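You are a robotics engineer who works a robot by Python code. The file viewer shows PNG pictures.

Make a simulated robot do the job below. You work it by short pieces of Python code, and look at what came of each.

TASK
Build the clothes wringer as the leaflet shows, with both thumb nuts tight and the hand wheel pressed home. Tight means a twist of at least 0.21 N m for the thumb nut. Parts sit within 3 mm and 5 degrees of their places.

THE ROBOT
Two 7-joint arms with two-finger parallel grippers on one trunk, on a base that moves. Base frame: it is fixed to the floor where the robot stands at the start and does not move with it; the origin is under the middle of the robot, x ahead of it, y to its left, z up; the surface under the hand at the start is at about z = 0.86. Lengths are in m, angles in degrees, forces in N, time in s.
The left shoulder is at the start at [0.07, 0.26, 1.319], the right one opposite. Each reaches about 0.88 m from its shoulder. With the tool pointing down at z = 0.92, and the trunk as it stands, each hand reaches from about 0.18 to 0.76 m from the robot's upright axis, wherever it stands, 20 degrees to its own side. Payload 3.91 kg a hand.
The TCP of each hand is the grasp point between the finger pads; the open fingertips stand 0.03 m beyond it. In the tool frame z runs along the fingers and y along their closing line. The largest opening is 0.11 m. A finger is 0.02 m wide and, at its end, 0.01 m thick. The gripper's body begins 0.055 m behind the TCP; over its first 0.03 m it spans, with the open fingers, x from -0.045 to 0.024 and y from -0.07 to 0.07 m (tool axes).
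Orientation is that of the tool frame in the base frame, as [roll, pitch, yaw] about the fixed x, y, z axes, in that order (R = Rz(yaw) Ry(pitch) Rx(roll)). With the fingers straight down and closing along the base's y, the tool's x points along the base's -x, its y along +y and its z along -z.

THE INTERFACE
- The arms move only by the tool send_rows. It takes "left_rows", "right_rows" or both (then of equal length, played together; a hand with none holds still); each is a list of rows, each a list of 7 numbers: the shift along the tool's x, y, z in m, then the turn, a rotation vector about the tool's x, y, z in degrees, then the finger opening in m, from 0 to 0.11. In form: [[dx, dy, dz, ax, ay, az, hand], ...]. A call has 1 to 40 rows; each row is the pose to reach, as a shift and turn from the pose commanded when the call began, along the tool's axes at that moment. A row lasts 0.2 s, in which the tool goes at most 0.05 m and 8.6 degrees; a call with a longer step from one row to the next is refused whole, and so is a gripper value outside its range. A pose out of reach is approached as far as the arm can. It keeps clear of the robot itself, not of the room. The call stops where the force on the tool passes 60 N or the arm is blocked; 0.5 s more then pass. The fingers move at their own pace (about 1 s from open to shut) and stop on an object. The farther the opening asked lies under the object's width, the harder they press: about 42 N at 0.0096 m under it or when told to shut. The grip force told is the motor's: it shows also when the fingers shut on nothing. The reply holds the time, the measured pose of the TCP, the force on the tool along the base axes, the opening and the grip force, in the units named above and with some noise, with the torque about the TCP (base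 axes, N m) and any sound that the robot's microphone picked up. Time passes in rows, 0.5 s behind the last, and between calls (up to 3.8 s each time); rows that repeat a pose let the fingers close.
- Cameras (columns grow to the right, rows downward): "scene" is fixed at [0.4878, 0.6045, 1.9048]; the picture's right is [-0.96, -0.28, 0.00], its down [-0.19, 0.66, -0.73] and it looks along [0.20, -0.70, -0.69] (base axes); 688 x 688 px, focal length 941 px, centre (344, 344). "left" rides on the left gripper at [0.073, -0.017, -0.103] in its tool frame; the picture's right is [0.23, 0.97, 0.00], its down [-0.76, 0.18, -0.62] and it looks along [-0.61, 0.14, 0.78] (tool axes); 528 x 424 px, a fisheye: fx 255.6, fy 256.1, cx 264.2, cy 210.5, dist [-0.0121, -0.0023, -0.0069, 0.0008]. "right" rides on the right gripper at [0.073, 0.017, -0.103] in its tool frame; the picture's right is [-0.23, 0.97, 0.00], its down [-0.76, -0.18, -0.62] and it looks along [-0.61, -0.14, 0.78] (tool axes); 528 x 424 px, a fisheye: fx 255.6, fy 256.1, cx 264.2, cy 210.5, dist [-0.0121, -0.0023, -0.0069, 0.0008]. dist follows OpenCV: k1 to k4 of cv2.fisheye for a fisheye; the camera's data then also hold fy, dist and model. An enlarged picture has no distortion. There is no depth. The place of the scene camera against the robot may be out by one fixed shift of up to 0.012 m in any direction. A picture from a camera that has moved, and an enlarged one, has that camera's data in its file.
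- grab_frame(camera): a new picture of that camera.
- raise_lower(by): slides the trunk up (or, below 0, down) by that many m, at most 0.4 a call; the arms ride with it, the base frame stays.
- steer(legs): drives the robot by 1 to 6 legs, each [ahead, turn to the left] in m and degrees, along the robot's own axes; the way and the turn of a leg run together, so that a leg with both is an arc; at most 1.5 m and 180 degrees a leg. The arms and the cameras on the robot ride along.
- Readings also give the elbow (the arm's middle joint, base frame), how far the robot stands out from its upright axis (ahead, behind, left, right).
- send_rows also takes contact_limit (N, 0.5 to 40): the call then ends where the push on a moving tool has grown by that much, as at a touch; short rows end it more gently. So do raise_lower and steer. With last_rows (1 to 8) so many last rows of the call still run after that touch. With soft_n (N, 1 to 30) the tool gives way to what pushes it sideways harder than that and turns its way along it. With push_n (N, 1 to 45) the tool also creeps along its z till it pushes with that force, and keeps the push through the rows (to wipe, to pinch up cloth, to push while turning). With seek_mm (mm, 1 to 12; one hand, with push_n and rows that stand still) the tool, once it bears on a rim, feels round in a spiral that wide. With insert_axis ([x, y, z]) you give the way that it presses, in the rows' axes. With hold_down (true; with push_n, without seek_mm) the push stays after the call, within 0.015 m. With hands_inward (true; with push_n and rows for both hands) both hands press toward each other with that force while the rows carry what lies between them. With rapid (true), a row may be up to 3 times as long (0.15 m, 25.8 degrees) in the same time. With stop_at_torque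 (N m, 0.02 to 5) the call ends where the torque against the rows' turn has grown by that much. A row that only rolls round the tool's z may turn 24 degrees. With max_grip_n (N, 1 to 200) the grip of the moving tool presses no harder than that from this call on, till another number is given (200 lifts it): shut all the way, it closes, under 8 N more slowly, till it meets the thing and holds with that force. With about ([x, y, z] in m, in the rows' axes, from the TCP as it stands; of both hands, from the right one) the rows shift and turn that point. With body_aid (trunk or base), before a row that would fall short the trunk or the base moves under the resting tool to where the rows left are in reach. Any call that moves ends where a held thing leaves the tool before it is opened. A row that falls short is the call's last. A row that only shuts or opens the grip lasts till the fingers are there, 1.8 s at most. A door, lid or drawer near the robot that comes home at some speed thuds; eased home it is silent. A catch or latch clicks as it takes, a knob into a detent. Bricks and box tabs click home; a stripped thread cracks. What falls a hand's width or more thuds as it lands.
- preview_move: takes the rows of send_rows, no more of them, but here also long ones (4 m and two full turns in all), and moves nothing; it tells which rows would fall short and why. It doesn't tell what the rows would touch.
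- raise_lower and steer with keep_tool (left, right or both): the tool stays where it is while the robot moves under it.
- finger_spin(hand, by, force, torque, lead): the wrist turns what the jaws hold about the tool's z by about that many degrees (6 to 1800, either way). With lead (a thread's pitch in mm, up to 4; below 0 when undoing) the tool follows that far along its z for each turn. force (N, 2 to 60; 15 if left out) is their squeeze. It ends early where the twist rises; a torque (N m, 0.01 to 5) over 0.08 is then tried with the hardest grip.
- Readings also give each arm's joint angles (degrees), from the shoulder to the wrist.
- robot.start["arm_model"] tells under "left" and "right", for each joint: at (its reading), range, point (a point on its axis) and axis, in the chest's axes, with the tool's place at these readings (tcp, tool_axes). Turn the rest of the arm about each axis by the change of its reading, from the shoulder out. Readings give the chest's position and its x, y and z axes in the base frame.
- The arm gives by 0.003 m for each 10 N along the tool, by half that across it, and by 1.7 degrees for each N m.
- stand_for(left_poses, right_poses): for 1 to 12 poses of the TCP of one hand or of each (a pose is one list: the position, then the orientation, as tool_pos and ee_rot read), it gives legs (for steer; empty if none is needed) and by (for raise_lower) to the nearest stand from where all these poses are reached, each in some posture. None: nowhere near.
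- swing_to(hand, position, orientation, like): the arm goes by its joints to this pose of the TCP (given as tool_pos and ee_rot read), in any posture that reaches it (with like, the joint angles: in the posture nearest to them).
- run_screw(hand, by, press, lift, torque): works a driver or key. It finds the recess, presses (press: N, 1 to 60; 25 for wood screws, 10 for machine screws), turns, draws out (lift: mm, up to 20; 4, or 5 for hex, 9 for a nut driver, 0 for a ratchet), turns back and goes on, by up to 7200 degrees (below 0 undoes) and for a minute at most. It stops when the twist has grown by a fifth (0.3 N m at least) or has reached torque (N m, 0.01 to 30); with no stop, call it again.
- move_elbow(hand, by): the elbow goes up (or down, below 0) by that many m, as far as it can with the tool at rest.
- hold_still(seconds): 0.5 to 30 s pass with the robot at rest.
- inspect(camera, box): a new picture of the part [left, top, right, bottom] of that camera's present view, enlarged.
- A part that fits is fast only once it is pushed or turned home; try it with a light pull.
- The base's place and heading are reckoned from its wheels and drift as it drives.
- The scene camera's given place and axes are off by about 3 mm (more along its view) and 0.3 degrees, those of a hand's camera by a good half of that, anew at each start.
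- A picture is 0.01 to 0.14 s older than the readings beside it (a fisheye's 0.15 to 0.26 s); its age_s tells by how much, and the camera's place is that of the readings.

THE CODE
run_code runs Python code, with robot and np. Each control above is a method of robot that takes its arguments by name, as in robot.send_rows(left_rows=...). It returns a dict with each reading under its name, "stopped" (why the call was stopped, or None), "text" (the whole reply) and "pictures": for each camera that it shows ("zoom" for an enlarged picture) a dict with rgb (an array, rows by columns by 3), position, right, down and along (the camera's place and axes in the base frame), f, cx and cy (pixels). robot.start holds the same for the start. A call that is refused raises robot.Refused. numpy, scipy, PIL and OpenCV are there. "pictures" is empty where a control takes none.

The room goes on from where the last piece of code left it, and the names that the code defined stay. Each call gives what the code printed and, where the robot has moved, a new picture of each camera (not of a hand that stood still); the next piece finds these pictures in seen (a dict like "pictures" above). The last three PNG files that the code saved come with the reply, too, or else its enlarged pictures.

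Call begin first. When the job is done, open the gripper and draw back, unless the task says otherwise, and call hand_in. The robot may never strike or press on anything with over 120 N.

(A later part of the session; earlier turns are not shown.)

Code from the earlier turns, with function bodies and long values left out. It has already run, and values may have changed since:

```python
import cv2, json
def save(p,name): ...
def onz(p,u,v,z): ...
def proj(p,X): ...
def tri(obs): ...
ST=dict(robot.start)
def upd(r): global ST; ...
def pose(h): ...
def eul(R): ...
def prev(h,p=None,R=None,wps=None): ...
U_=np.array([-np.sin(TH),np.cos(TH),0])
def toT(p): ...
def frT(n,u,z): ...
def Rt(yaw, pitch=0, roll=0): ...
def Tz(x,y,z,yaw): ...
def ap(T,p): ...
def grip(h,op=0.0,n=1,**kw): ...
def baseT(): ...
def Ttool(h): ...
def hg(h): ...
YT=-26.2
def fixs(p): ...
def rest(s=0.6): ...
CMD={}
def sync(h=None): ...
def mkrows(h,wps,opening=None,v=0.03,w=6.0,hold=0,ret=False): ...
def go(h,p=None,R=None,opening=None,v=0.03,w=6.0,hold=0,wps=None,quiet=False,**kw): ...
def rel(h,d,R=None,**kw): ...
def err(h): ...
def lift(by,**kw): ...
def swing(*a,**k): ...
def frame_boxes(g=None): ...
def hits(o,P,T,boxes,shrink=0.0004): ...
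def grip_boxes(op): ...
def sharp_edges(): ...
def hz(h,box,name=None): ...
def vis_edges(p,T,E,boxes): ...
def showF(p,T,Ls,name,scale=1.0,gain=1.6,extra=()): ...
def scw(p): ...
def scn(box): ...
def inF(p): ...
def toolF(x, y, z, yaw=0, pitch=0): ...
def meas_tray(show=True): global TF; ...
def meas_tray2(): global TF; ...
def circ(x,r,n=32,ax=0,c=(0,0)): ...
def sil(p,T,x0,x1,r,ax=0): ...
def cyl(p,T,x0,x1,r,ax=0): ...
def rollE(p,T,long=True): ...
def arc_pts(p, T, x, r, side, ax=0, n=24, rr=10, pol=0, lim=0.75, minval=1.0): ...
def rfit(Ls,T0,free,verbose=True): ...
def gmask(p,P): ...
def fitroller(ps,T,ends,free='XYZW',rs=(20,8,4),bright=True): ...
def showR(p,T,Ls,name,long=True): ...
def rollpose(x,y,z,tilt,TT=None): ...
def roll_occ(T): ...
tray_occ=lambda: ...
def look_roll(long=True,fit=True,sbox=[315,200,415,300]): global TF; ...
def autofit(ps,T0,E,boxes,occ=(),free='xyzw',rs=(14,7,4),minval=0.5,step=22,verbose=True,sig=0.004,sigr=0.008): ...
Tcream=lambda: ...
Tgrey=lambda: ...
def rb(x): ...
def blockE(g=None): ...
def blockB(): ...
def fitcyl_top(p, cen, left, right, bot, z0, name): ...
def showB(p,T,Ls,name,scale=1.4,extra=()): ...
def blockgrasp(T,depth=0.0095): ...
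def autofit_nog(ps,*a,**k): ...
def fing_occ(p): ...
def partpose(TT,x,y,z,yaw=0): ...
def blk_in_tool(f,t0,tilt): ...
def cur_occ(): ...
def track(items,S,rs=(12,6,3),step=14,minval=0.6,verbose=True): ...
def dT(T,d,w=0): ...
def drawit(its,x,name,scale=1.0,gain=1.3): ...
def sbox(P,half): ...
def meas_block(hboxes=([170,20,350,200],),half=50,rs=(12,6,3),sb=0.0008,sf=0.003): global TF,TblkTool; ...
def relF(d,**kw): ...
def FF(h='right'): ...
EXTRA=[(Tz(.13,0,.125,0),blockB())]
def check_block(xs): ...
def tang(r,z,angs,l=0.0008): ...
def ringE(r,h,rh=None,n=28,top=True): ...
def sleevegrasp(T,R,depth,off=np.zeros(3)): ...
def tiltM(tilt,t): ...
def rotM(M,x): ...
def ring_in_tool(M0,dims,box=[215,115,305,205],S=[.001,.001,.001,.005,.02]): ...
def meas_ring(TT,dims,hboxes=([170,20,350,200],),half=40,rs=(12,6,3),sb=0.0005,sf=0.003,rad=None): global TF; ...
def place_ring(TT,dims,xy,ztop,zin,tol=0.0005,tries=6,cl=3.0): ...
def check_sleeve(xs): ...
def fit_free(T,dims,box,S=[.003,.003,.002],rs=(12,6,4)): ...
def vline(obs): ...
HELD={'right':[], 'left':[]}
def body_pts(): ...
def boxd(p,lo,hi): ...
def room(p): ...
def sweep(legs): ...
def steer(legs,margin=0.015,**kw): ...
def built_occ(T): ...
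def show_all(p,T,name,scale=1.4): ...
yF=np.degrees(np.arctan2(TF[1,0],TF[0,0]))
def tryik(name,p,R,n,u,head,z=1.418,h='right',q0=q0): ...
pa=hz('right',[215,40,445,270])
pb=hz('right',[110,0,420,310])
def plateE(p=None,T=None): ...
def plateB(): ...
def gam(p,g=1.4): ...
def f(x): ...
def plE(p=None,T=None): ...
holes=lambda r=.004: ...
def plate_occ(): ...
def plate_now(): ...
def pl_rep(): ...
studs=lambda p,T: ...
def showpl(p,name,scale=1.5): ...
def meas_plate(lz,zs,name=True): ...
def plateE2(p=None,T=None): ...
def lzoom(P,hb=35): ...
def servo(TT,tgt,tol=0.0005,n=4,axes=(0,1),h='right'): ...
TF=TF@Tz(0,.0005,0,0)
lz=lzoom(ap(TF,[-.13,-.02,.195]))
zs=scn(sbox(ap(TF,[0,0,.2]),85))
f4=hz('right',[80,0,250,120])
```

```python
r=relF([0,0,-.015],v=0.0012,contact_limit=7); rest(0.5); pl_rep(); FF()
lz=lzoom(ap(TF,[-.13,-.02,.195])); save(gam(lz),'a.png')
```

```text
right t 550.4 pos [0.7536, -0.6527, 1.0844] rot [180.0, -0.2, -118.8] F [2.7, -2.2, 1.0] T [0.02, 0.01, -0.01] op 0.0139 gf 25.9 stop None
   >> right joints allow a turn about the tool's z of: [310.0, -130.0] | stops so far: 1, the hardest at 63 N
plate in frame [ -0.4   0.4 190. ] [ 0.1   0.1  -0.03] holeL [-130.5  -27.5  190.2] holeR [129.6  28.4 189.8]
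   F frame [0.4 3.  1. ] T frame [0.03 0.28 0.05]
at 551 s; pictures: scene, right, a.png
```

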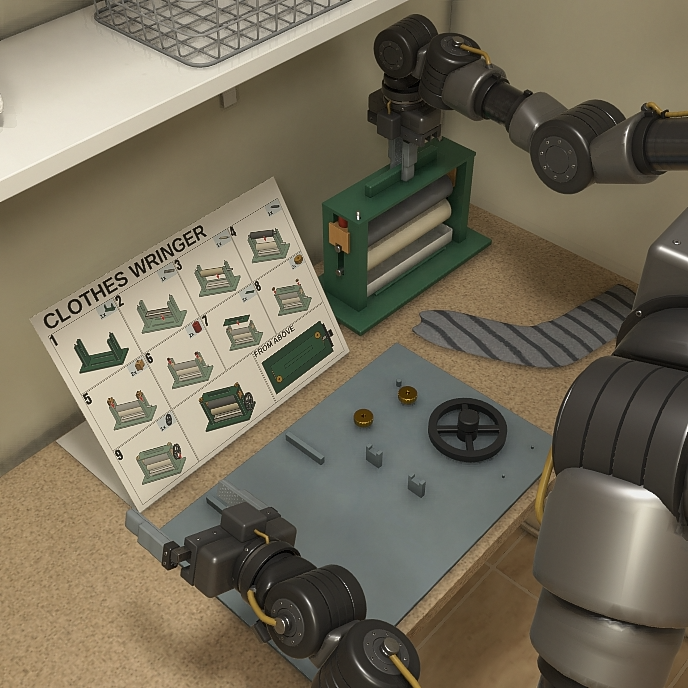

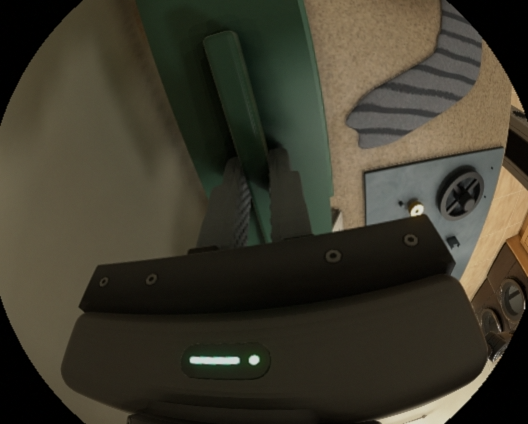

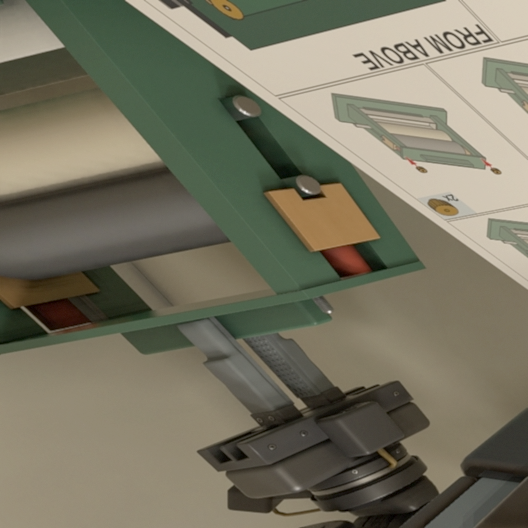

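```python
grip('right',0.036,1); HELD['right']=[]
relF([0,0,.035],v=0.012); rest(0.6)
zs=scn(sbox(ap(TF,[0,0,.17]),85)); save(gam(zs,1.2),'b.png')
EXTRA.append((Tz(0,0,.191,0),plateB()))
q0=np.array(ST['right_joint angles']); print(q0)
(n0,u0),h0=baseT()
for yaw in(yF+180,yF+135,yF+45,yF):
    for nm,P in(('nut1',frT(.768,.06,.905)),('nut1hi',frT(.768,.06,.95)),('nut2',frT(.753,-.021,.905))):
        tryik(nm+' %d'%(yaw-yF),P,Rt(yaw),round(n0,3),round(u0,3),h0,q0=q0)
for n in(.2,.22,.238,.26,.28):
    tryik('studL',ap(TF,[-.13,-.028,.235]),Rt(yF+180),n,round(u0,3),h0,q0=q0)
    tryik('studR',ap(TF,[.13,.028,.235]),Rt(yF+90),n,round(u0,3),h0,q0=q0)
```

```text
right t 552.6 pos [0.7535, -0.6526, 1.0846] rot [179.9, -0.2, -118.8] F [-0.7, 0.6, 1.2] T [-0.06, 0.0, -0.02] op 0.0356 gf 0.0 stop None
   >> right joints allow a turn about the tool's z of: [310.0, -130.0] | stops so far: 1, the hardest at 63 N
right t 554.4 pos [0.7538, -0.6528, 1.1174] rot [-179.9, -0.4, -118.9] F [0.3, 0.5, 0.1] T [0.02, -0.01, -0.03] op 0.0356 gf 0.0 stop None
   >> right joints allow a turn about the tool's z of: [60.0, -130.0] | stops so far: 1, the hardest at 63 N
[  59.2    6.3    6.4   46.4   -9.6 -106.   -84.3]
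nut1 180 (np.float64(0.238), np.float64(0.053), -23.7, 1.418) [ 26. -13. -24.  66.  -5. -94. -53.] e 0.0 elb [ 0.5 -0.1  1.1] clr [0.26 0.28 0.27 0.13]
nut1hi 180 (np.float64(0.238), np.float64(0.053), -23.7, 1.418) [  26.  -13.  -26.   73.    5. -103.  -60.] e 0.0 elb [ 0.5 -0.1  1.1] clr [0.26 0.28 0.22 0.17]
nut2 180 (np.float64(0.238), np.float64(0.053), -23.7, 1.418) [  19.   -7.  -18.   79.   -2. -100.  -63.] e 0.0 elb [ 0.47 -0.14  1.07] clr [0.26 0.29 0.27 0.13]
nut1 135 (np.float64(0.238), np.float64(0.053), -23.7, 1.418) [ 26. -14. -28.  65.  15. -94. -24.] e 0.0 elb [ 0.5  -0.09  1.1 ] clr [0.26 0.28 0.27 0.13]
nut1hi 135 (np.float64(0.238), np.float64(0.053), -23.7, 1.418) [  27.  -12.  -31.   72.   19. -103.  -25.] e 0.0 elb [ 0.51 -0.1   1.11] clr [0.26 0.28 0.22 0.17]
nut2 135 (np.float64(0.238), np.float64(0.053), -23.7, 1.418) [  20.   -6.  -24.   79.   15. -100.  -30.] e 0.0001 elb [ 0.47 -0.14  1.07] clr [0.26 0.29 0.27 0.13]
nut1 45 (np.float64(0.238), np.float64(0.053), -23.7, 1.418) [ 29. -18. -31.  57.  52. -91.  33.] e 0.0 elb [ 0.51 -0.06  1.12] clr [0.26 0.28 0.27 0.13]
nut1hi 45 (np.float64(0.238), np.float64(0.053), -23.7, 1.418) [  31.  -13.  -40.   66.   53. -104.   39.] e 0.0 elb [ 0.52 -0.09  1.12] clr [0.26 0.28 0.22 0.17]
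nut2 45 (np.float64(0.238), np.float64(0.053), -23.7, 1.418) [  24.   -6.  -34.   73.   52. -100.   32.] e 0.0 elb [ 0.49 -0.14  1.09] clr [0.26 0.29 0.27 0.13]
nut1 0 (np.float64(0.238), np.float64(0.053), -23.7, 1.418) [  39.  -10.  -24.   48.  -71.  -81. -169.] e 0.0 elb [ 0.57 -0.12  1.15] clr [0.26 0.26 0.25 0.13]
nut1hi 0 (np.float64(0.238), np.float64(0.053), -23.7, 1.418) [  37.  -16.   -6.   52.  -81. -100. -169.] e 0.0047 elb [ 0.56 -0.08  1.15] clr [0.26 0.26 0.22 0.17]
nut2 0 (np.float64(0.238), np.float64(0.053), -23.7, 1.418) [  32.   -5.  -13.   58.  -81.  -88. -169.] e 0.0163 elb [ 0.54 -0.15  1.12] clr [0.26 0.27 0.27 0.11]
studL (0.2, np.float64(0.053), -23.7, 1.418) [ 65.  -4.  -1.  31.  -4. -96. -76.] e 0.0 elb [ 0.63 -0.16  1.28] clr [0.26 0.1  0.06 0.32]
studR (0.2, np.float64(0.053), -23.7, 1.418) [ 67.  16.   7.  26.  -0. -91. -11.] e 0.0447 elb [ 0.64 -0.3   1.36] clr [0.1  0.11 0.16 0.32]
studL (0.22, np.float64(0.053), -23.7, 1.418) [  58.   -4.   -1.   45.   -5. -103.  -76.] e 0.0001 elb [ 0.64 -0.16  1.24] clr [0.26 0.1  0.06 0.31]
studR (0.22, np.float64(0.053), -23.7, 1.418) [ 67.  16.   7.  25.  -0. -91. -12.] e 0.0283 elb [ 0.66 -0.3   1.36] clr [0.09 0.09 0.15 0.32]
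studL (0.238, np.float64(0.053), -23.7, 1.418) [  54.   -4.   -1.   54.   -6. -108.  -75.] e 0.0 elb [ 0.64 -0.16  1.22] clr [0.26 0.1  0.06 0.29]
studR (0.238, np.float64(0.053), -23.7, 1.418) [ 69.  17.   6.  21.  -0. -90. -12.] e 0.0309 elb [ 0.68 -0.3   1.37] clr [0.09 0.06 0.14 0.34]
studL (0.26, np.float64(0.053), -23.7, 1.418) [  50.   -4.   -3.   62.   -0. -112.  -79.] e 0.0011 elb [ 0.65 -0.16  1.2 ] clr [0.26 0.1  0.06 0.27]
studR (0.26, np.float64(0.053), -23.7, 1.418) [ 69.  15.   6.  21.  22. -90. -32.] e 0.0 elb [ 0.7  -0.29  1.32] clr [0.09 0.06 0.14 0.32]
studL (0.28, np.float64(0.053), -23.7, 1.418) [  47.   -4.   -4.   67.   -0. -112.  -79.] e 0.0157 elb [ 0.65 -0.16  1.18] clr [0.26 0.1  0.07 0.25]
studR (0.28, np.float64(0.053), -23.7, 1.418) [  60.   15.    3.   38.   26. -100.  -35.] e 0.0 elb [ 0.7  -0.29  1.26] clr [0.09 0.06 0.16 0.32]
at 555 s; pictures: scene, right, b.png
```

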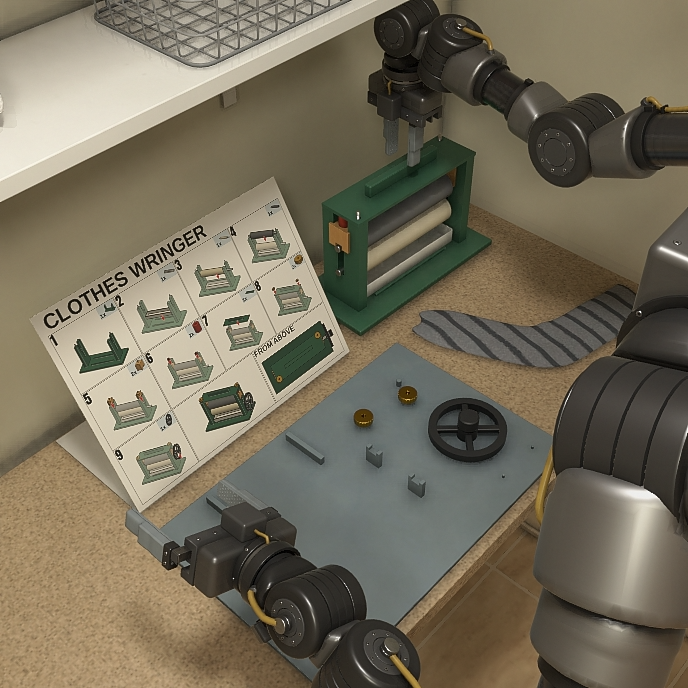

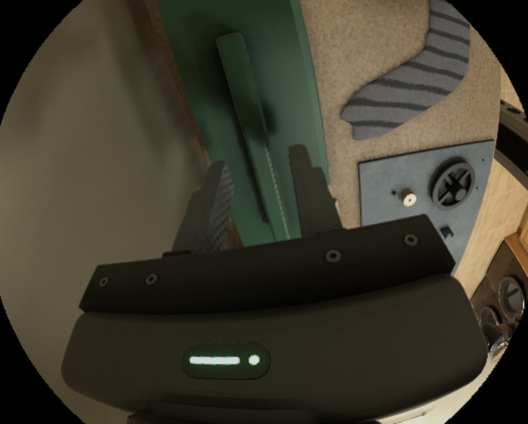

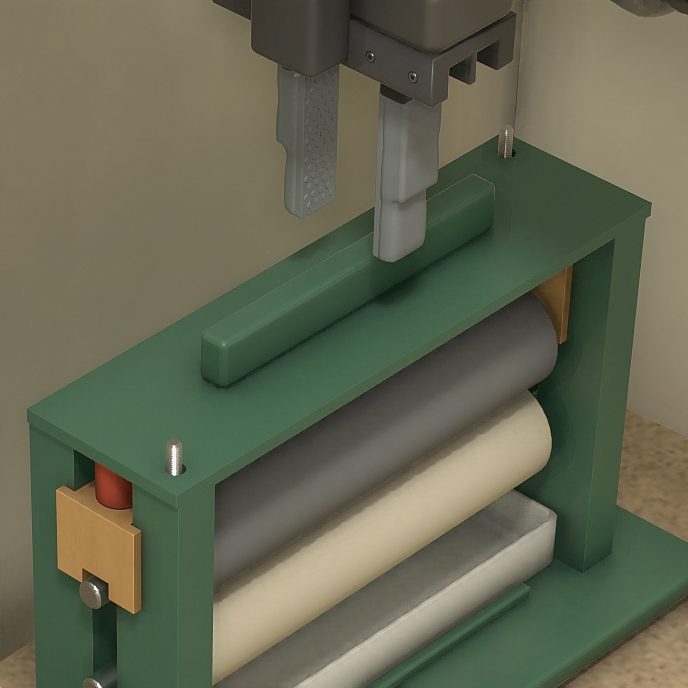

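```python
yF=np.degrees(np.arctan2(TF[1,0],TF[0,0]))
RR=lambda pitch,roll=-87.5: Rt(YT,pitch,roll)
W=[(frT(.86,-.23,1.125),RR(20)),(frT(.79,-.12,1.05),RR(18)),(frT(.768,.03,.97),RR(3))]
r=prev('right',wps=W)
if 'every row is in reach' in r['text']:
    go('right',wps=W,opening=0.05,v=0.03); rest(0.7)
    print(ST['right_joint angles'])
    na=hz('right',[170,0,370,200]); save(gam(na,1.2),'a.png')
```

```text
every row is in reach
right t 559.2 pos [0.7006, -0.3108, 0.9701] rot [-177.3, 0.0, -119.0] F [0.2, 0.1, -0.3] T [-0.03, 0.01, -0.03] op 0.0499 gf 0.0 stop None
   >> right joints allow a turn about the tool's z of: [20.0, -10.0] | stops so far: 1, the hardest at 63 N
[23.9, -9.9, -24.2, 82.8, -0.6, -106.1, -58.1]
at 560 s; pictures: scene, right, a.png
```

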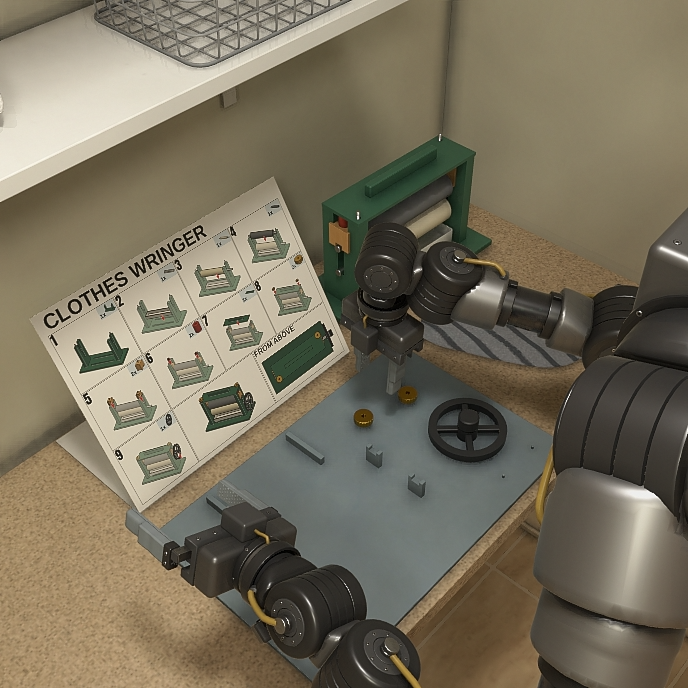

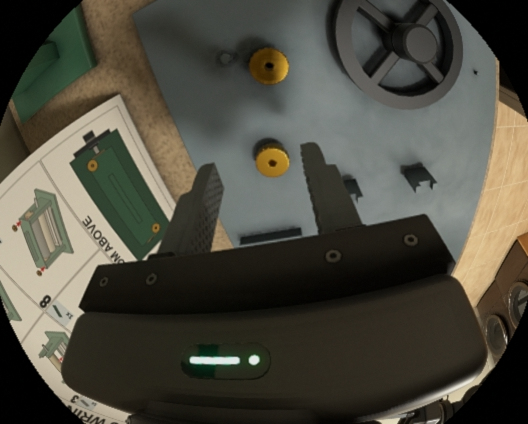

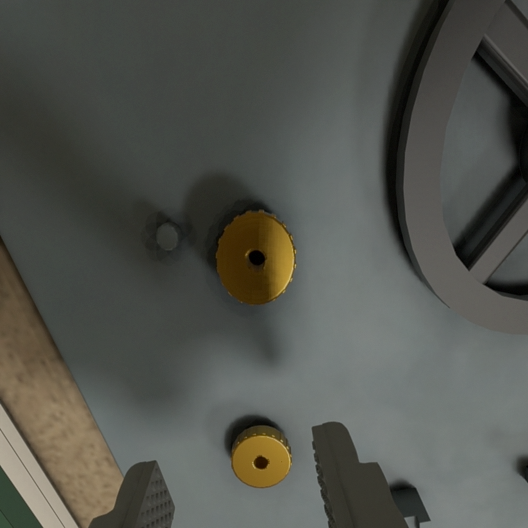

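```python
def hzP(P,hb=45,h='right'):
    p=hg(h); c=proj(p,P); x0=min(max(0,int(c[0]-hb)),528-2*hb); y0=min(max(0,int(c[1]-hb)),424-2*hb)
    return hz(h,[x0,y0,x0+2*hb,y0+2*hb])
N1=onz(na,261,462,.8835); N2=onz(na,257,258,.8835); print(toT(N1),toT(N2))
v1=hzP(N1,40); v1b=hzP(N2,40); w1=hz('right',[310,0,490,150])
go('right',N1+[0,0,.055]+U_*0.02,RR(0),v=0.02); rest(0.7)
v2=hzP(N1,40); v2b=hzP(N2,40)
save(gam(v1,1.2),'a.png'); save(gam(v2,1.2),'b.png'); save(gam(w1,1.6),'c.png')
```

```text
[0.7685 0.0583 0.8835] [ 0.7491 -0.0209  0.8835]
right t 561.4 pos [0.712, -0.292, 0.955] rot [-178.3, 0.2, -119.1] F [-0.2, -0.5, -0.6] T [0.01, -0.02, 0.01] op 0.0499 gf 0.0 stop None
   >> right hand out of reach, approached as far as the arm can: row 2 (row 2: the arm would meet the robot's body; short by 0.01 m and 0.0 degrees) | right joints allow a turn about the tool's z of: [40.0, 0.0] | stops so far: 1, the hardest at 63 N
at 562 s; pictures: scene, right, a.png, b.png, c.png
```

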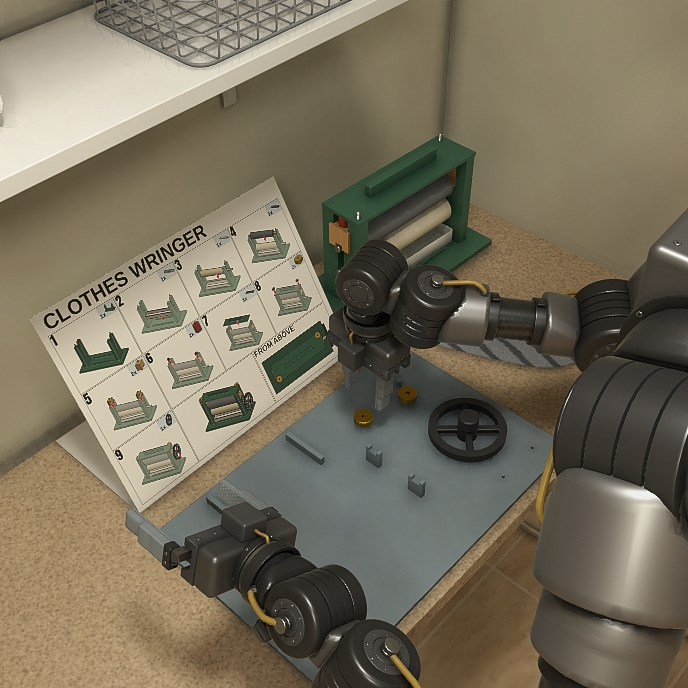

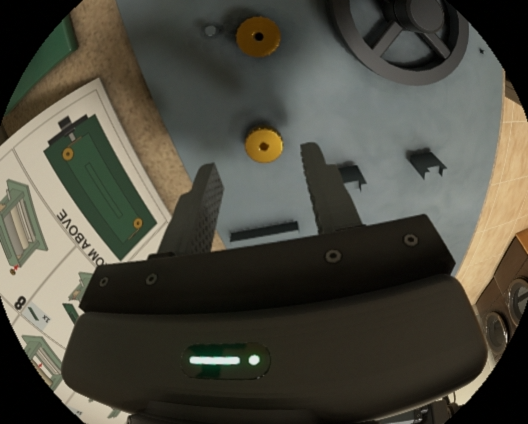

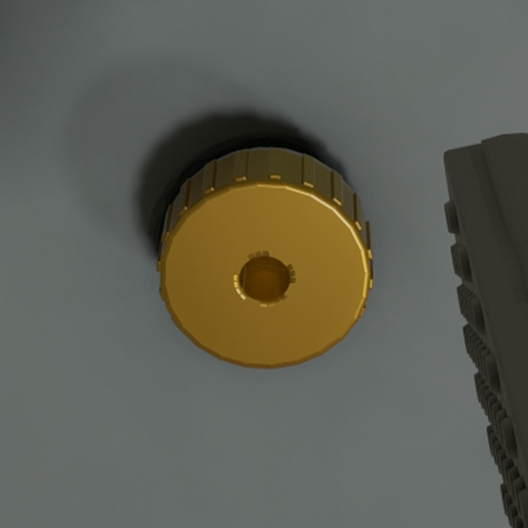

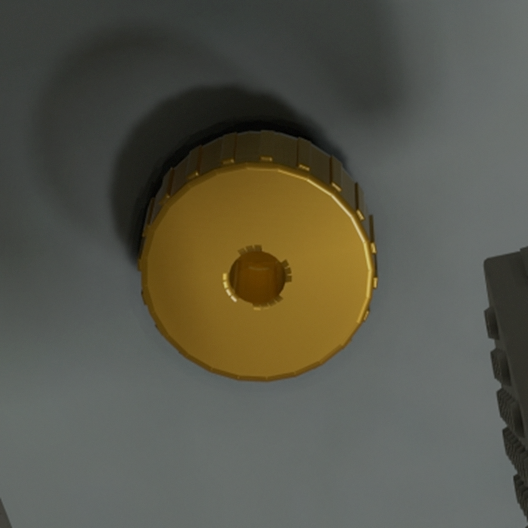

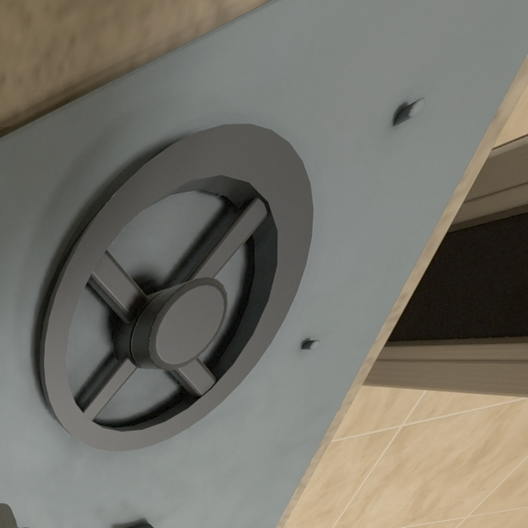

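```python
NUT=dict(r=.0143,h=.010,rh=.0034)
def fitnut(ps,P,S=[.003,.003,.003,.001,.003],rs=(16,8,4),name=None):
    # x: shift xyz of TOP centre, dr, dh
    x=np.zeros(5); res=[]
    def run(r_,h_):
        T0=Tz(*(P-[0,0,h_]),0)
        its=[dict(p=p,T=lambda x:dT(T0,x),E=ringE(r_,h_,NUT['rh']),minlen=2,occ=lambda x,p=p:[fing_occ(p)]) for p in ps]
        xx=track(its,S[:3],rs=rs); return xx,its
    return run
run=fitnut([v1,v2],N1)
for r_,h_ in((.0140,.010),(.0145,.010),(.015,.010),(.0145,.012)):
    xx,its=run(r_,h_); print(r_,h_,toT(N1+xx))
xx,its=run(.0145,.011); drawit([its[0]],xx,'a.png',1.3,1.2); drawit([its[1]],xx,'b.png',1.3,1.2)
print(toT(tri([(v1,265,277),(v2,258,277),(pa,57,165),(pb,239,218)])[0]) if isinstance(tri([(v1,265,277),(v2,258,277)]),tuple) else toT(tri([(v1,265,277),(v2,258,277),(pa,57,165),(pb,239,218)])))
```

```text
x [ 0.1 -0.4  0.8] sd [0.1 0.1 0.3] [(50, 29), (36, 22)]
0.014 0.01 [0.7688 0.0579 0.8843]
x [ 2.   1.5 -4.3] sd [0.1 0.1 0.4] [(43, 23), (37, 14)]
0.0145 0.01 [0.7696 0.0605 0.8792]
x [ 3.5  2.7 -8.1] sd [0.1 0.1 0.4] [(34, 17), (34, 13)]
0.015 0.01 [0.7704 0.0622 0.8754]
x [ 1.9  0.9 -3.6] sd [0.1 0.1 0.4] [(37, 21), (35, 23)]
0.0145 0.012 [0.7698 0.0599 0.8799]
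x [ 1.9  1.  -3.6] sd [0.1 0.1 0.4] [(37, 21), (32, 18)]
[0.7694 0.0585 0.883 ]
at 562 s; pictures: a.png, b.png
```

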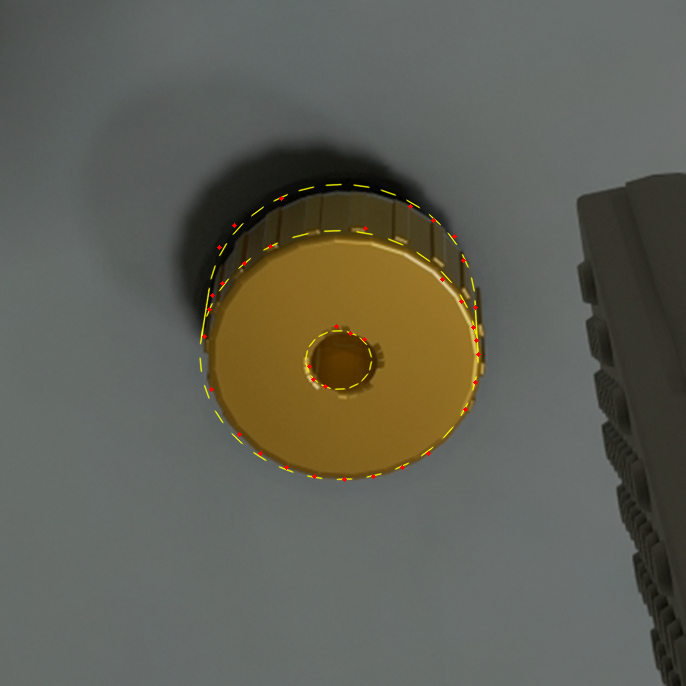

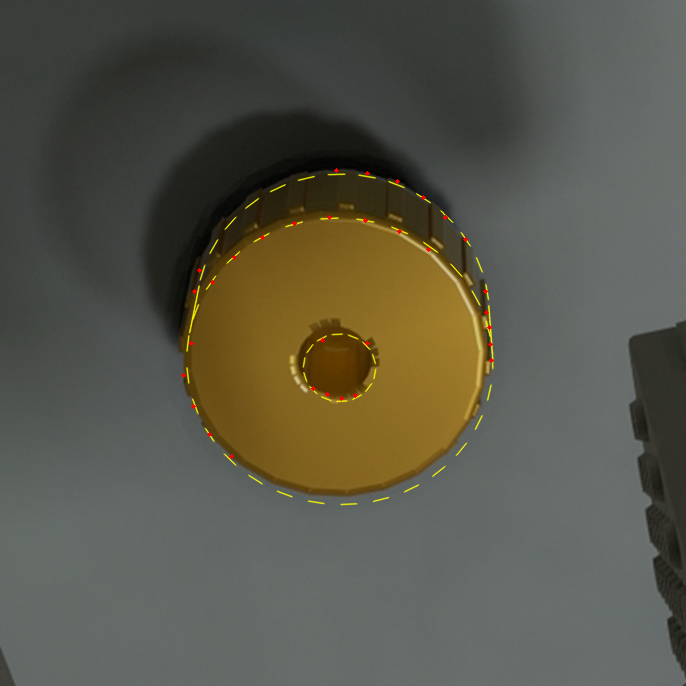

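```python
NUT=dict(r=.014,h=.010,rh=.0033)
N1=frT(.769,.0583,.8838)
steer([[-0.04,0]])
r=prev('right',N1+[0,0,.05],RR(0))
go('right',N1+[0,0,.05],RR(0),v=0.02); rest(0.7); print(ST['right_joint angles'])
def locnut(P,rs=(24,12,5),S=[.004,.004,.0004]):
    f=hzP(P,40); T0=Tz(*(P-[0,0,NUT['h']]),0)
    it=dict(p=f,T=lambda x:dT(T0,x),E=ringE(**NUT),minlen=2,occ=lambda x:[fing_occ(f)])
    # start from the colour blob
    im=f['rgb'].astype(float); m=((im[...,0]-im[...,2])>55)&(im[...,0]>90); m=cv2.morphologyEx(m.astype(np.uint8),cv2.MORPH_OPEN,np.ones((5,5)))
    n,lab,st,ce=cv2.connectedComponentsWithStats(m); k=1+np.argmax(st[1:,4]); ys,xs=np.where(lab==k)
    (cx,cy),_,_=cv2.fitEllipse(cv2.convexHull(np.c_[xs,ys].astype(np.float32)))
    P1=onz(f,cx,cy,P[2]); T0=Tz(*(P1-[0,0,NUT['h']]),0)
    x=track([it],S,rs=rs[1:]); drawit([it],x,'a.png',1.3,1.2); P2=P1+x; print('nut',toT(P1),toT(P2)); return P2
N1=locnut(N1)
```

```text
sweep {'frame': 0.163, 'rwall': 0.292, 'bwall': 0.258, 'shelf': 0.228, 'table': 0.05, 'parts': 0.008, 'leaflet': 0.096}
Traceback (most recent call last):
  File "code146", line 3, in <module>
    steer([[-0.04,0]])
    ~~~~~^^^^^^^^^^^^^
  File "code115", line 34, in steer
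    w=sweep(legs); print('sweep',{k:round(float(v),3) for k,v in w.items()}); assert min(w.values())>margin,'too near'
                                                                                     ^^^^^^^^^^^^^^^^^^^^^^
AssertionError: too near
at 562 s; pictures: none, as the robot has not moved
```

```python
steer([[-0.04,0]],keep_tool='right')
print(toT(pose('right')[0]))
r=prev('right',N1+[0,0,.05],RR(0))
go('right',N1+[0,0,.05],RR(0),v=0.02); rest(0.7); print(ST['right_joint angles'])
def locnut(P,rs=(24,12,5),S=[.004,.004,.0004]):
    f=hzP(P,40); T0=Tz(*(P-[0,0,NUT['h']]),0)
    it=dict(p=f,T=lambda x:dT(T0,x),E=ringE(**NUT),minlen=2,occ=lambda x:[fing_occ(f)])
    im=f['rgb'].astype(float); m=((im[...,0]-im[...,2])>55)&(im[...,0]>90); m=cv2.morphologyEx(m.astype(np.uint8),cv2.MORPH_OPEN,np.ones((5,5)))
    n,lab,st,ce=cv2.connectedComponentsWithStats(m); k=1+np.argmax(st[1:,4]); ys,xs=np.where(lab==k)
    (cx,cy),_,_=cv2.fitEllipse(cv2.convexHull(np.c_[xs,ys].astype(np.float32)))
    P1=onz(f,cx,cy,P[2]); T0=Tz(*(P1-[0,0,NUT['h']]),0)
    x=track([it],S,rs=rs[1:]); drawit([it],x,'a.png',1.3,1.2); P2=P1+x; print('nut',toT(P1),toT(P2)); return P2
N1=locnut(N1)
```

```text
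(array([0.237 , 0.0553]), -23.7) None [0.587, 0.284, 0.561, 0.326]
[0.7693 0.0546 0.9547]
right hand would fall short: row 1 (row 1: the arm would meet the robot's body; short by 0.018 m and 2.0 degrees; another posture of the arm reaches the last pose; with body_aid the robot looks for a place from which the rows are in reach)
right t 563.7 pos [0.714, -0.2912, 0.9527] rot [-178.4, 0.2, -119.1] F [-1.4, 0.1, -0.5] T [-0.02, 0.03, 0.04] op 0.0499 gf 0.0 stop None
   >> right hand out of reach, approached as far as the arm can: row 1 (row 1: the arm would meet the robot's body; short by 0.008 m and 1.0 degrees) | right joints allow a turn about the tool's z of: [40.0, 0.0] | stops so far: 1, the hardest at 63 N
[26.9, -10.9, -33.0, 74.6, 23.5, -102.6, -73.5]
x [ 1.   0.  -0.1] sd [0.1 0.1 0.3] [(52, 28)]
nut [0.7692 0.0579 0.8838] [0.7701 0.0583 0.8837]
at 564 s; pictures: scene, a.png
```

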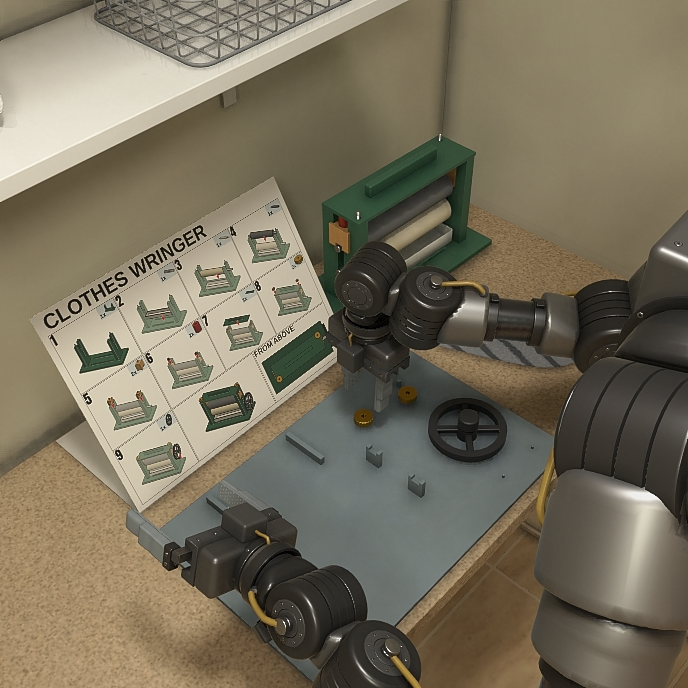

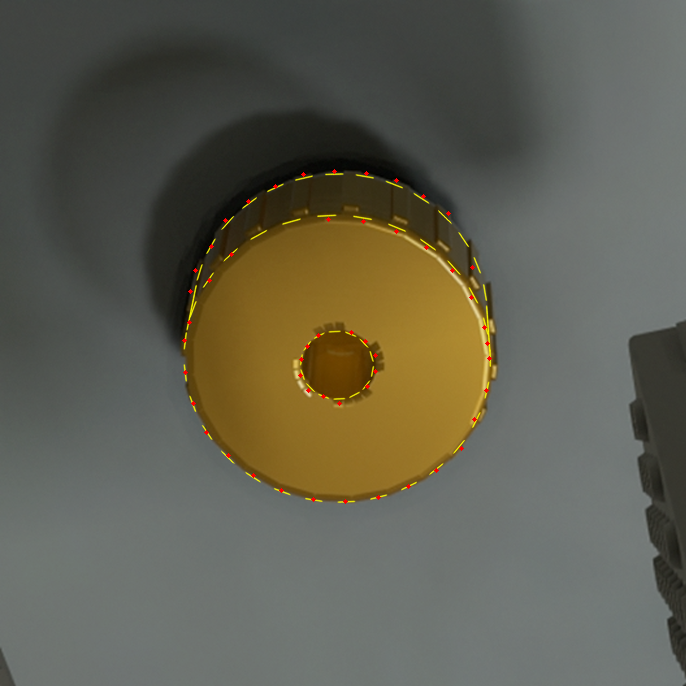

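```python
steer([[-0.04,0]],margin=0.003)
print(toT(pose('right')[0]))
r=prev('right',wps=[(N1+[0,0,.06],RR(0)),(N1+[0,0,.021],RR(0))])
```

```text
sweep {'frame': 0.163, 'rwall': 0.29, 'bwall': 0.257, 'shelf': 0.231, 'table': 0.048, 'parts': 0.006, 'leaflet': 0.095}
(array([0.1997, 0.0491]), -23.5) None [0.588, 0.284, 0.561, 0.327]
[0.7306 0.053  0.9512]
right hand would fall short: row 1, 2 (row 1: the arm would meet the robot's body; short by 0.041 m and 1.0 degrees; another posture of the arm reaches the last pose; with body_aid the robot looks for a place from which the rows are in reach)
at 566 s; pictures: scene, right, left
```

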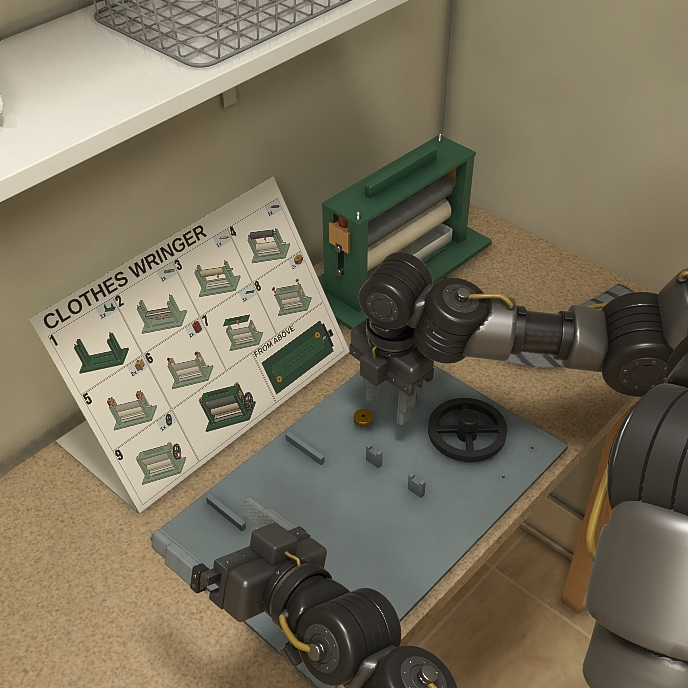

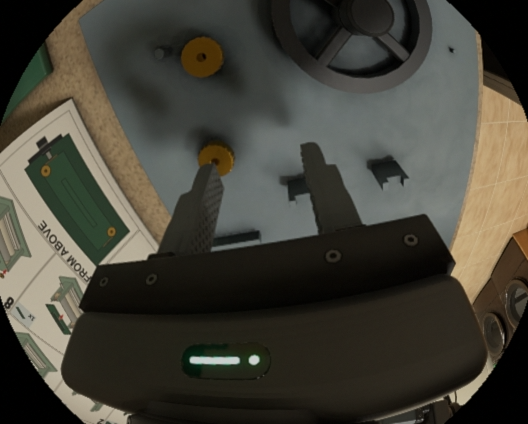

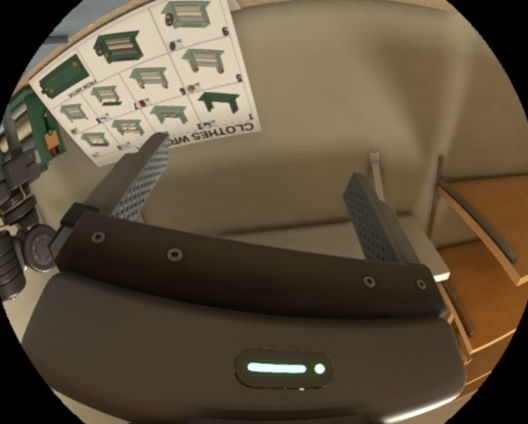

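```python
print(toT(ST['right_elbow']),ST['right_joint angles'])
r=upd(robot.move_elbow(hand='right',by=0.04)); rest(0.5); sync(); print(r['text'][:200])
print(toT(ST['right_elbow']),ST['right_joint angles'],toT(pose('right')[0]))
r=prev('right',wps=[(N1+[0,0,.06],RR(0)),(N1+[0,0,.021],RR(0))])
```

```text
[ 0.4656 -0.1056  1.1033] [27.0, -11.1, -32.7, 74.4, 23.5, -102.7, -73.7]
time_s: 567.8
left_tool_pos: [0.7753, 0.0823, 1.0762]
left_ee_rot: [112.0, 65.8, 81.4]
left_force: [-0.5, -0.6, -0.7]
left_ft_torque: [-0.01, 0.03, 0.0]
left_opening: 0.11
left_gripper_force: 0.1
left
[ 0.4927 -0.0894  1.1264] [33.1, -12.7, -43.9, 64.1, 67.7, -104.4, -107.9] [0.7303 0.053  0.9512]
right hand would fall short: row 1, 2 (row 1: the arm would meet the robot's body; short by 0.04 m and 1.0 degrees; another posture of the arm reaches the last pose; with body_aid the robot looks for a place from which the rows are in reach)
at 568 s; pictures: scene
```

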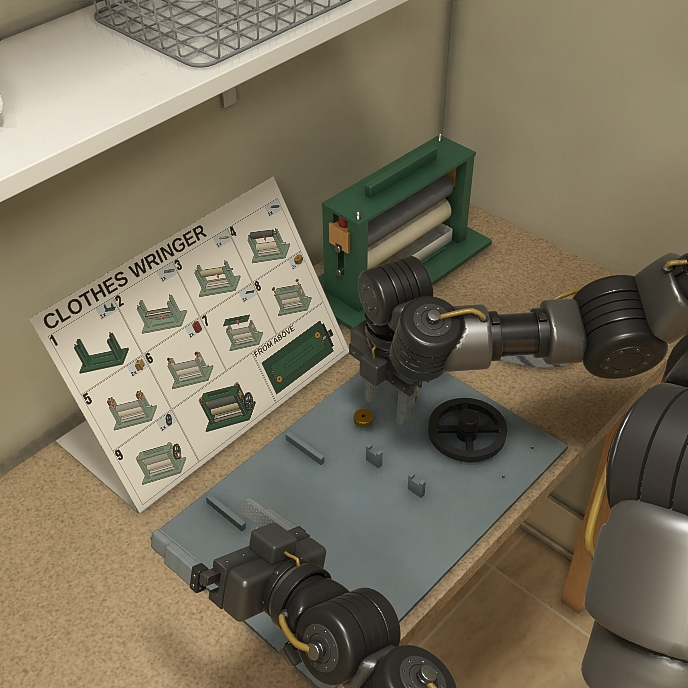

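```python
r=upd(robot.move_elbow(hand='right',by=-0.03)); rest(0.5); sync(); print(toT(ST['right_elbow']),ST['right_joint angles'])
r=prev('right',frT(.76,-.06,.99),RR(10))
go('right',frT(.76,-.06,.99),RR(10)); print(ST['right_joint angles'])
q0=np.array(ST['right_joint angles'])
for n,hd in((.14,-8),(.13,-5),(.12,-3)):
    tryik('nut1',frT(.769,.058,.905),RR(0),n,.047,hd,q0=q0); tryik('nut1hi',frT(.769,.058,.95),RR(0),n,.047,hd,q0=q0)
    tryik('studL',ap(TF,[-.13,-.028,.24]),RR(0),n,.047,hd,q0=q0);tryik('studL',ap(TF,[-.13,-.028,.222]),RR(0),n,.047,hd,q0=q0)
```

```text
[ 0.4662 -0.1024  1.1033] [27.6, -11.0, -34.4, 73.7, 29.1, -102.8, -77.8]
every row is in reach
right t 571.7 pos [0.6563, -0.3919, 0.9922] rot [-169.8, 0.5, -118.8] F [-0.5, 0.5, -0.4] T [-0.02, 0.0, 0.01] op 0.0499 gf 0.2 stop None
   >> right joints allow a turn about the tool's z of: [40.0, -130.0] | stops so far: 1, the hardest at 63 N
[24.8, 0.3, -27.3, 90.5, 26.1, -105.1, -83.7]
nut1 (0.14, 0.047, -8, 1.418) [ 33.  -6. -11.  58.  28. -91. -85.] e 0.0 elb [ 0.49 -0.06  1.12] clr [0.28 0.28 0.26 0.13]
nut1hi (0.14, 0.047, -8, 1.418) [  33.   -4.  -15.   66.   29. -101.  -83.] e 0.0 elb [ 0.5  -0.08  1.12] clr [0.28 0.28 0.22 0.17]
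studL (0.14, 0.047, -8, 1.418) [  61.   11.    3.   38.   13. -100.  -94.] e 0.0001 elb [ 0.63 -0.14  1.27] clr [0.28 0.1  0.05 0.32]
studL (0.14, 0.047, -8, 1.418) [ 62.  10.   3.  34.  18. -97. -98.] e 0.0 elb [ 0.63 -0.14  1.27] clr [0.28 0.1  0.07 0.3 ]
nut1 (0.13, 0.047, -5, 1.418) [ 32.  -4.  -8.  60.  29. -92. -86.] e 0.0001 elb [ 0.49 -0.06  1.12] clr [0.29 0.28 0.26 0.13]
nut1hi (0.13, 0.047, -5, 1.418) [  32.   -1.  -12.   68.   29. -101.  -84.] e 0.0 elb [ 0.5  -0.07  1.12] clr [0.29 0.28 0.22 0.17]
studL (0.13, 0.047, -5, 1.418) [  60.   14.    7.   40.    6. -101.  -88.] e 0.0001 elb [ 0.63 -0.14  1.26] clr [0.29 0.1  0.05 0.32]
studL (0.13, 0.047, -5, 1.418) [ 60.  14.   5.  36.  16. -98. -97.] e 0.0 elb [ 0.63 -0.14  1.26] clr [0.29 0.1  0.07 0.3 ]
nut1 (0.12, 0.047, -3, 1.418) [ 32.  -2.  -6.  60.  29. -92. -87.] e 0.0001 elb [ 0.49 -0.06  1.12] clr [0.3  0.28 0.26 0.13]
nut1hi (0.12, 0.047, -3, 1.418) [  32.    0.  -10.   68.   30. -101.  -85.] e 0.0 elb [ 0.49 -0.07  1.12] clr [0.3  0.28 0.22 0.17]
studL (0.12, 0.047, -3, 1.418) [  60.   17.    8.   39.    6. -101.  -89.] e 0.0 elb [ 0.63 -0.14  1.26] clr [0.3  0.1  0.05 0.32]
studL (0.12, 0.047, -3, 1.418) [ 60.  16.   7.  36.  12. -97. -94.] e 0.0 elb [ 0.63 -0.13  1.26] clr [0.3  0.1  0.07 0.3 ]
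at 572 s; pictures: scene, right
```

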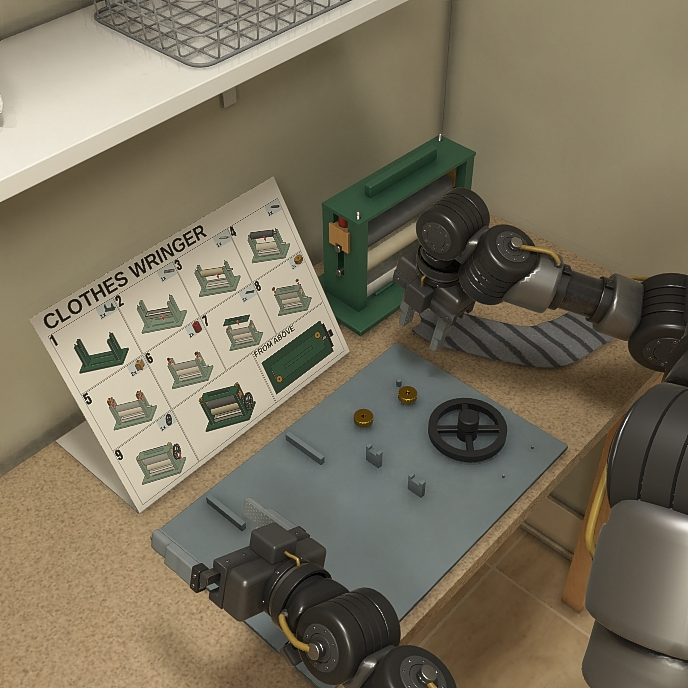

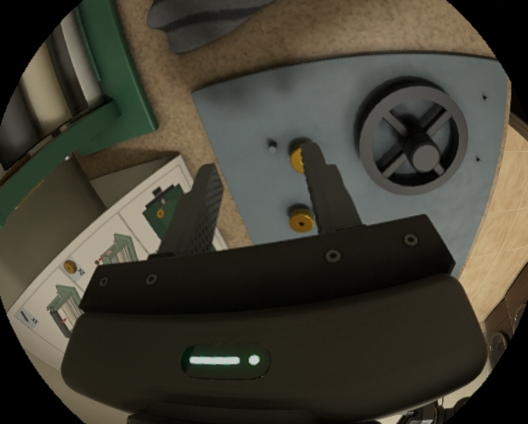

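```python
rest(0.5); w2=hz('right',[345,65,485,205])
steer([[-0.083,0],[0,19]])
print(toT(pose('right')[0]))
r=prev('right',wps=[(N1+[0,0,.06],RR(0)),(N1+[0,0,.021],RR(0))])
if 'every' in r['text']:
    go('right',N1+[0,0,.06],RR(0),v=0.025); rest(0.7); print(ST['right_joint angles'])
    N1=locnut(N1)
```

```text
sweep {'frame': 0.119, 'rwall': 0.268, 'bwall': 0.279, 'shelf': 0.216, 'table': 0.083, 'parts': 0.041, 'leaflet': 0.111}
(array([0.1164, 0.0508]), -4.4) None [0.605, 0.284, 0.561, 0.326]
[0.6867 0.1263 0.9915]
every row is in reach
right t 577.0 pos [0.715, -0.288, 0.9427] rot [179.6, 0.1, -118.8] F [0.4, -0.5, -0.3] T [-0.02, 0.02, 0.0] op 0.0499 gf 0.1 stop None
   >> right joints allow a turn about the tool's z of: [330.0, -190.0] | stops so far: 1, the hardest at 63 N
[33.5, -1.3, -9.0, 64.8, 26.3, -99.3, -83.6]
x [ 0.7 -0.3  0.2] sd [0.1 0.1 0.3] [(56, 35)]
nut [0.7689 0.0605 0.8837] [0.7697 0.0606 0.884 ]
at 578 s; pictures: scene, right, left, a.png
```

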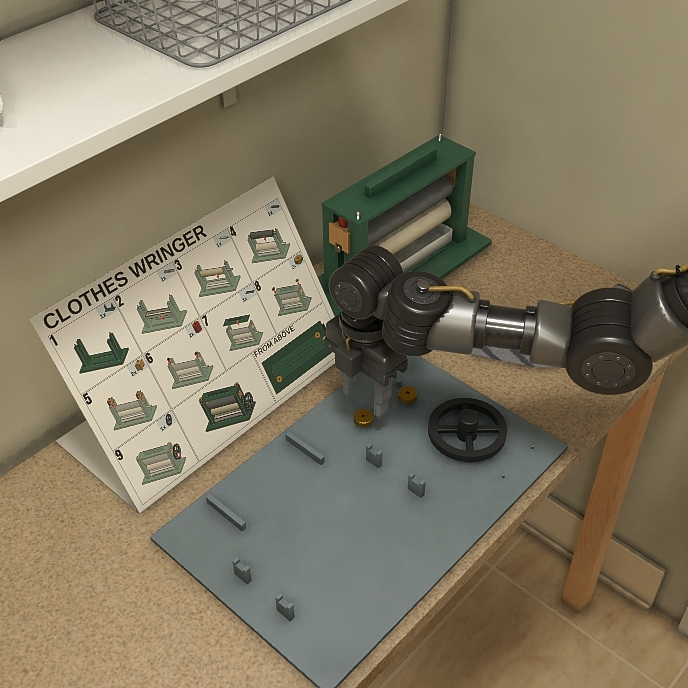

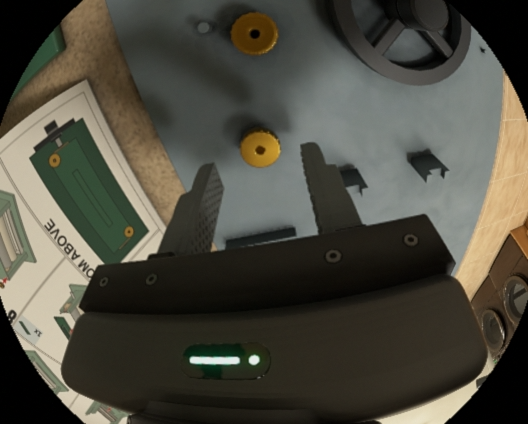

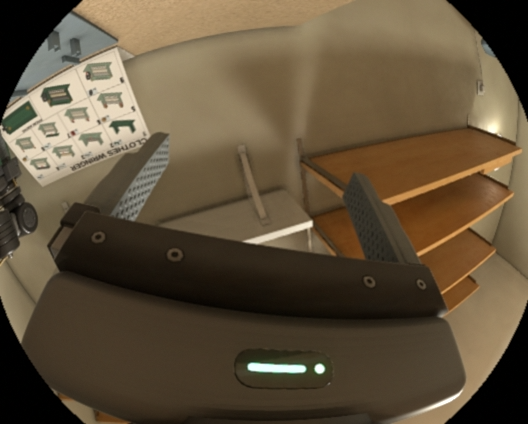

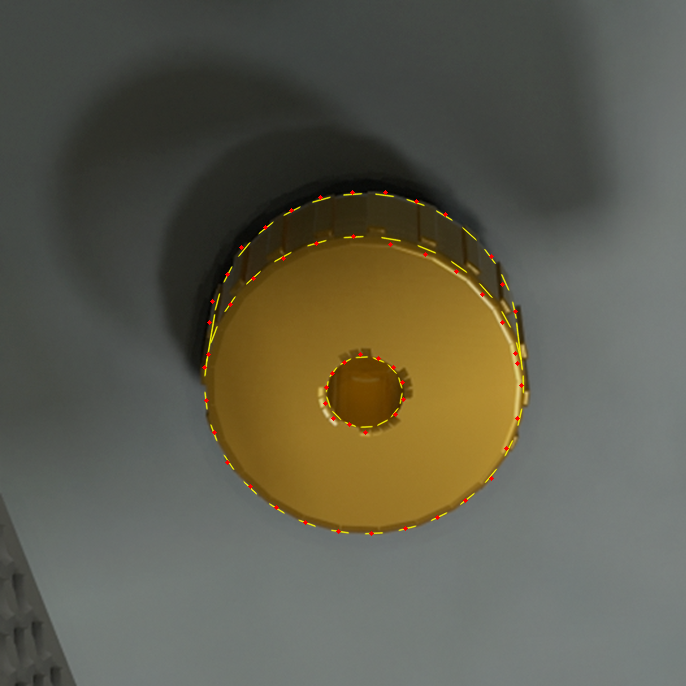

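```python
def servoW(P,tol=0.0005,n=6,gain=0.6,h='right',mask=(1,1,1)):
    for i in range(n):
        e=(np.asarray(P)-pose(h)[0])*np.array(mask)
        if np.abs(e).max()<tol: break
        rel(h,e*gain,quiet=True); rest(0.5)
    print('servo',i,((np.asarray(P)-pose(h)[0])*1000).round(1))
def picknut(N,R):
    go('right',N+[0,0,.0215],R,opening=0.04,v=0.012,contact_limit=5,quiet=True); rest(0.5)
    servoW(N+[0,0,.0215])
    N_2=locnut(N); 
    if np.linalg.norm((N_2-N)[:2])>0.0005: servoW(np.r_[N_2[:2],N[2]+.0215])
    return N_2
N1b=picknut(N1,RR(0))
print(eul(pose('right')[1]), ap(np.linalg.inv(Ttool('right')),N1b))
```

```text
servo 5 [-0.   0.8 -0.3]
x [ 0.  -1.   0.2] sd [0.1 0.2 0.3] [(22, 9)]
nut [0.767  0.0649 0.884 ] [0.7675 0.064  0.8841]
servo 5 [-1.4  0.2  0.1]
[179.69999999999996, 0.1000000000000065, -118.50000000000001] [0.0006 0.0012 0.0213]
at 592 s; pictures: scene, right, a.png
```

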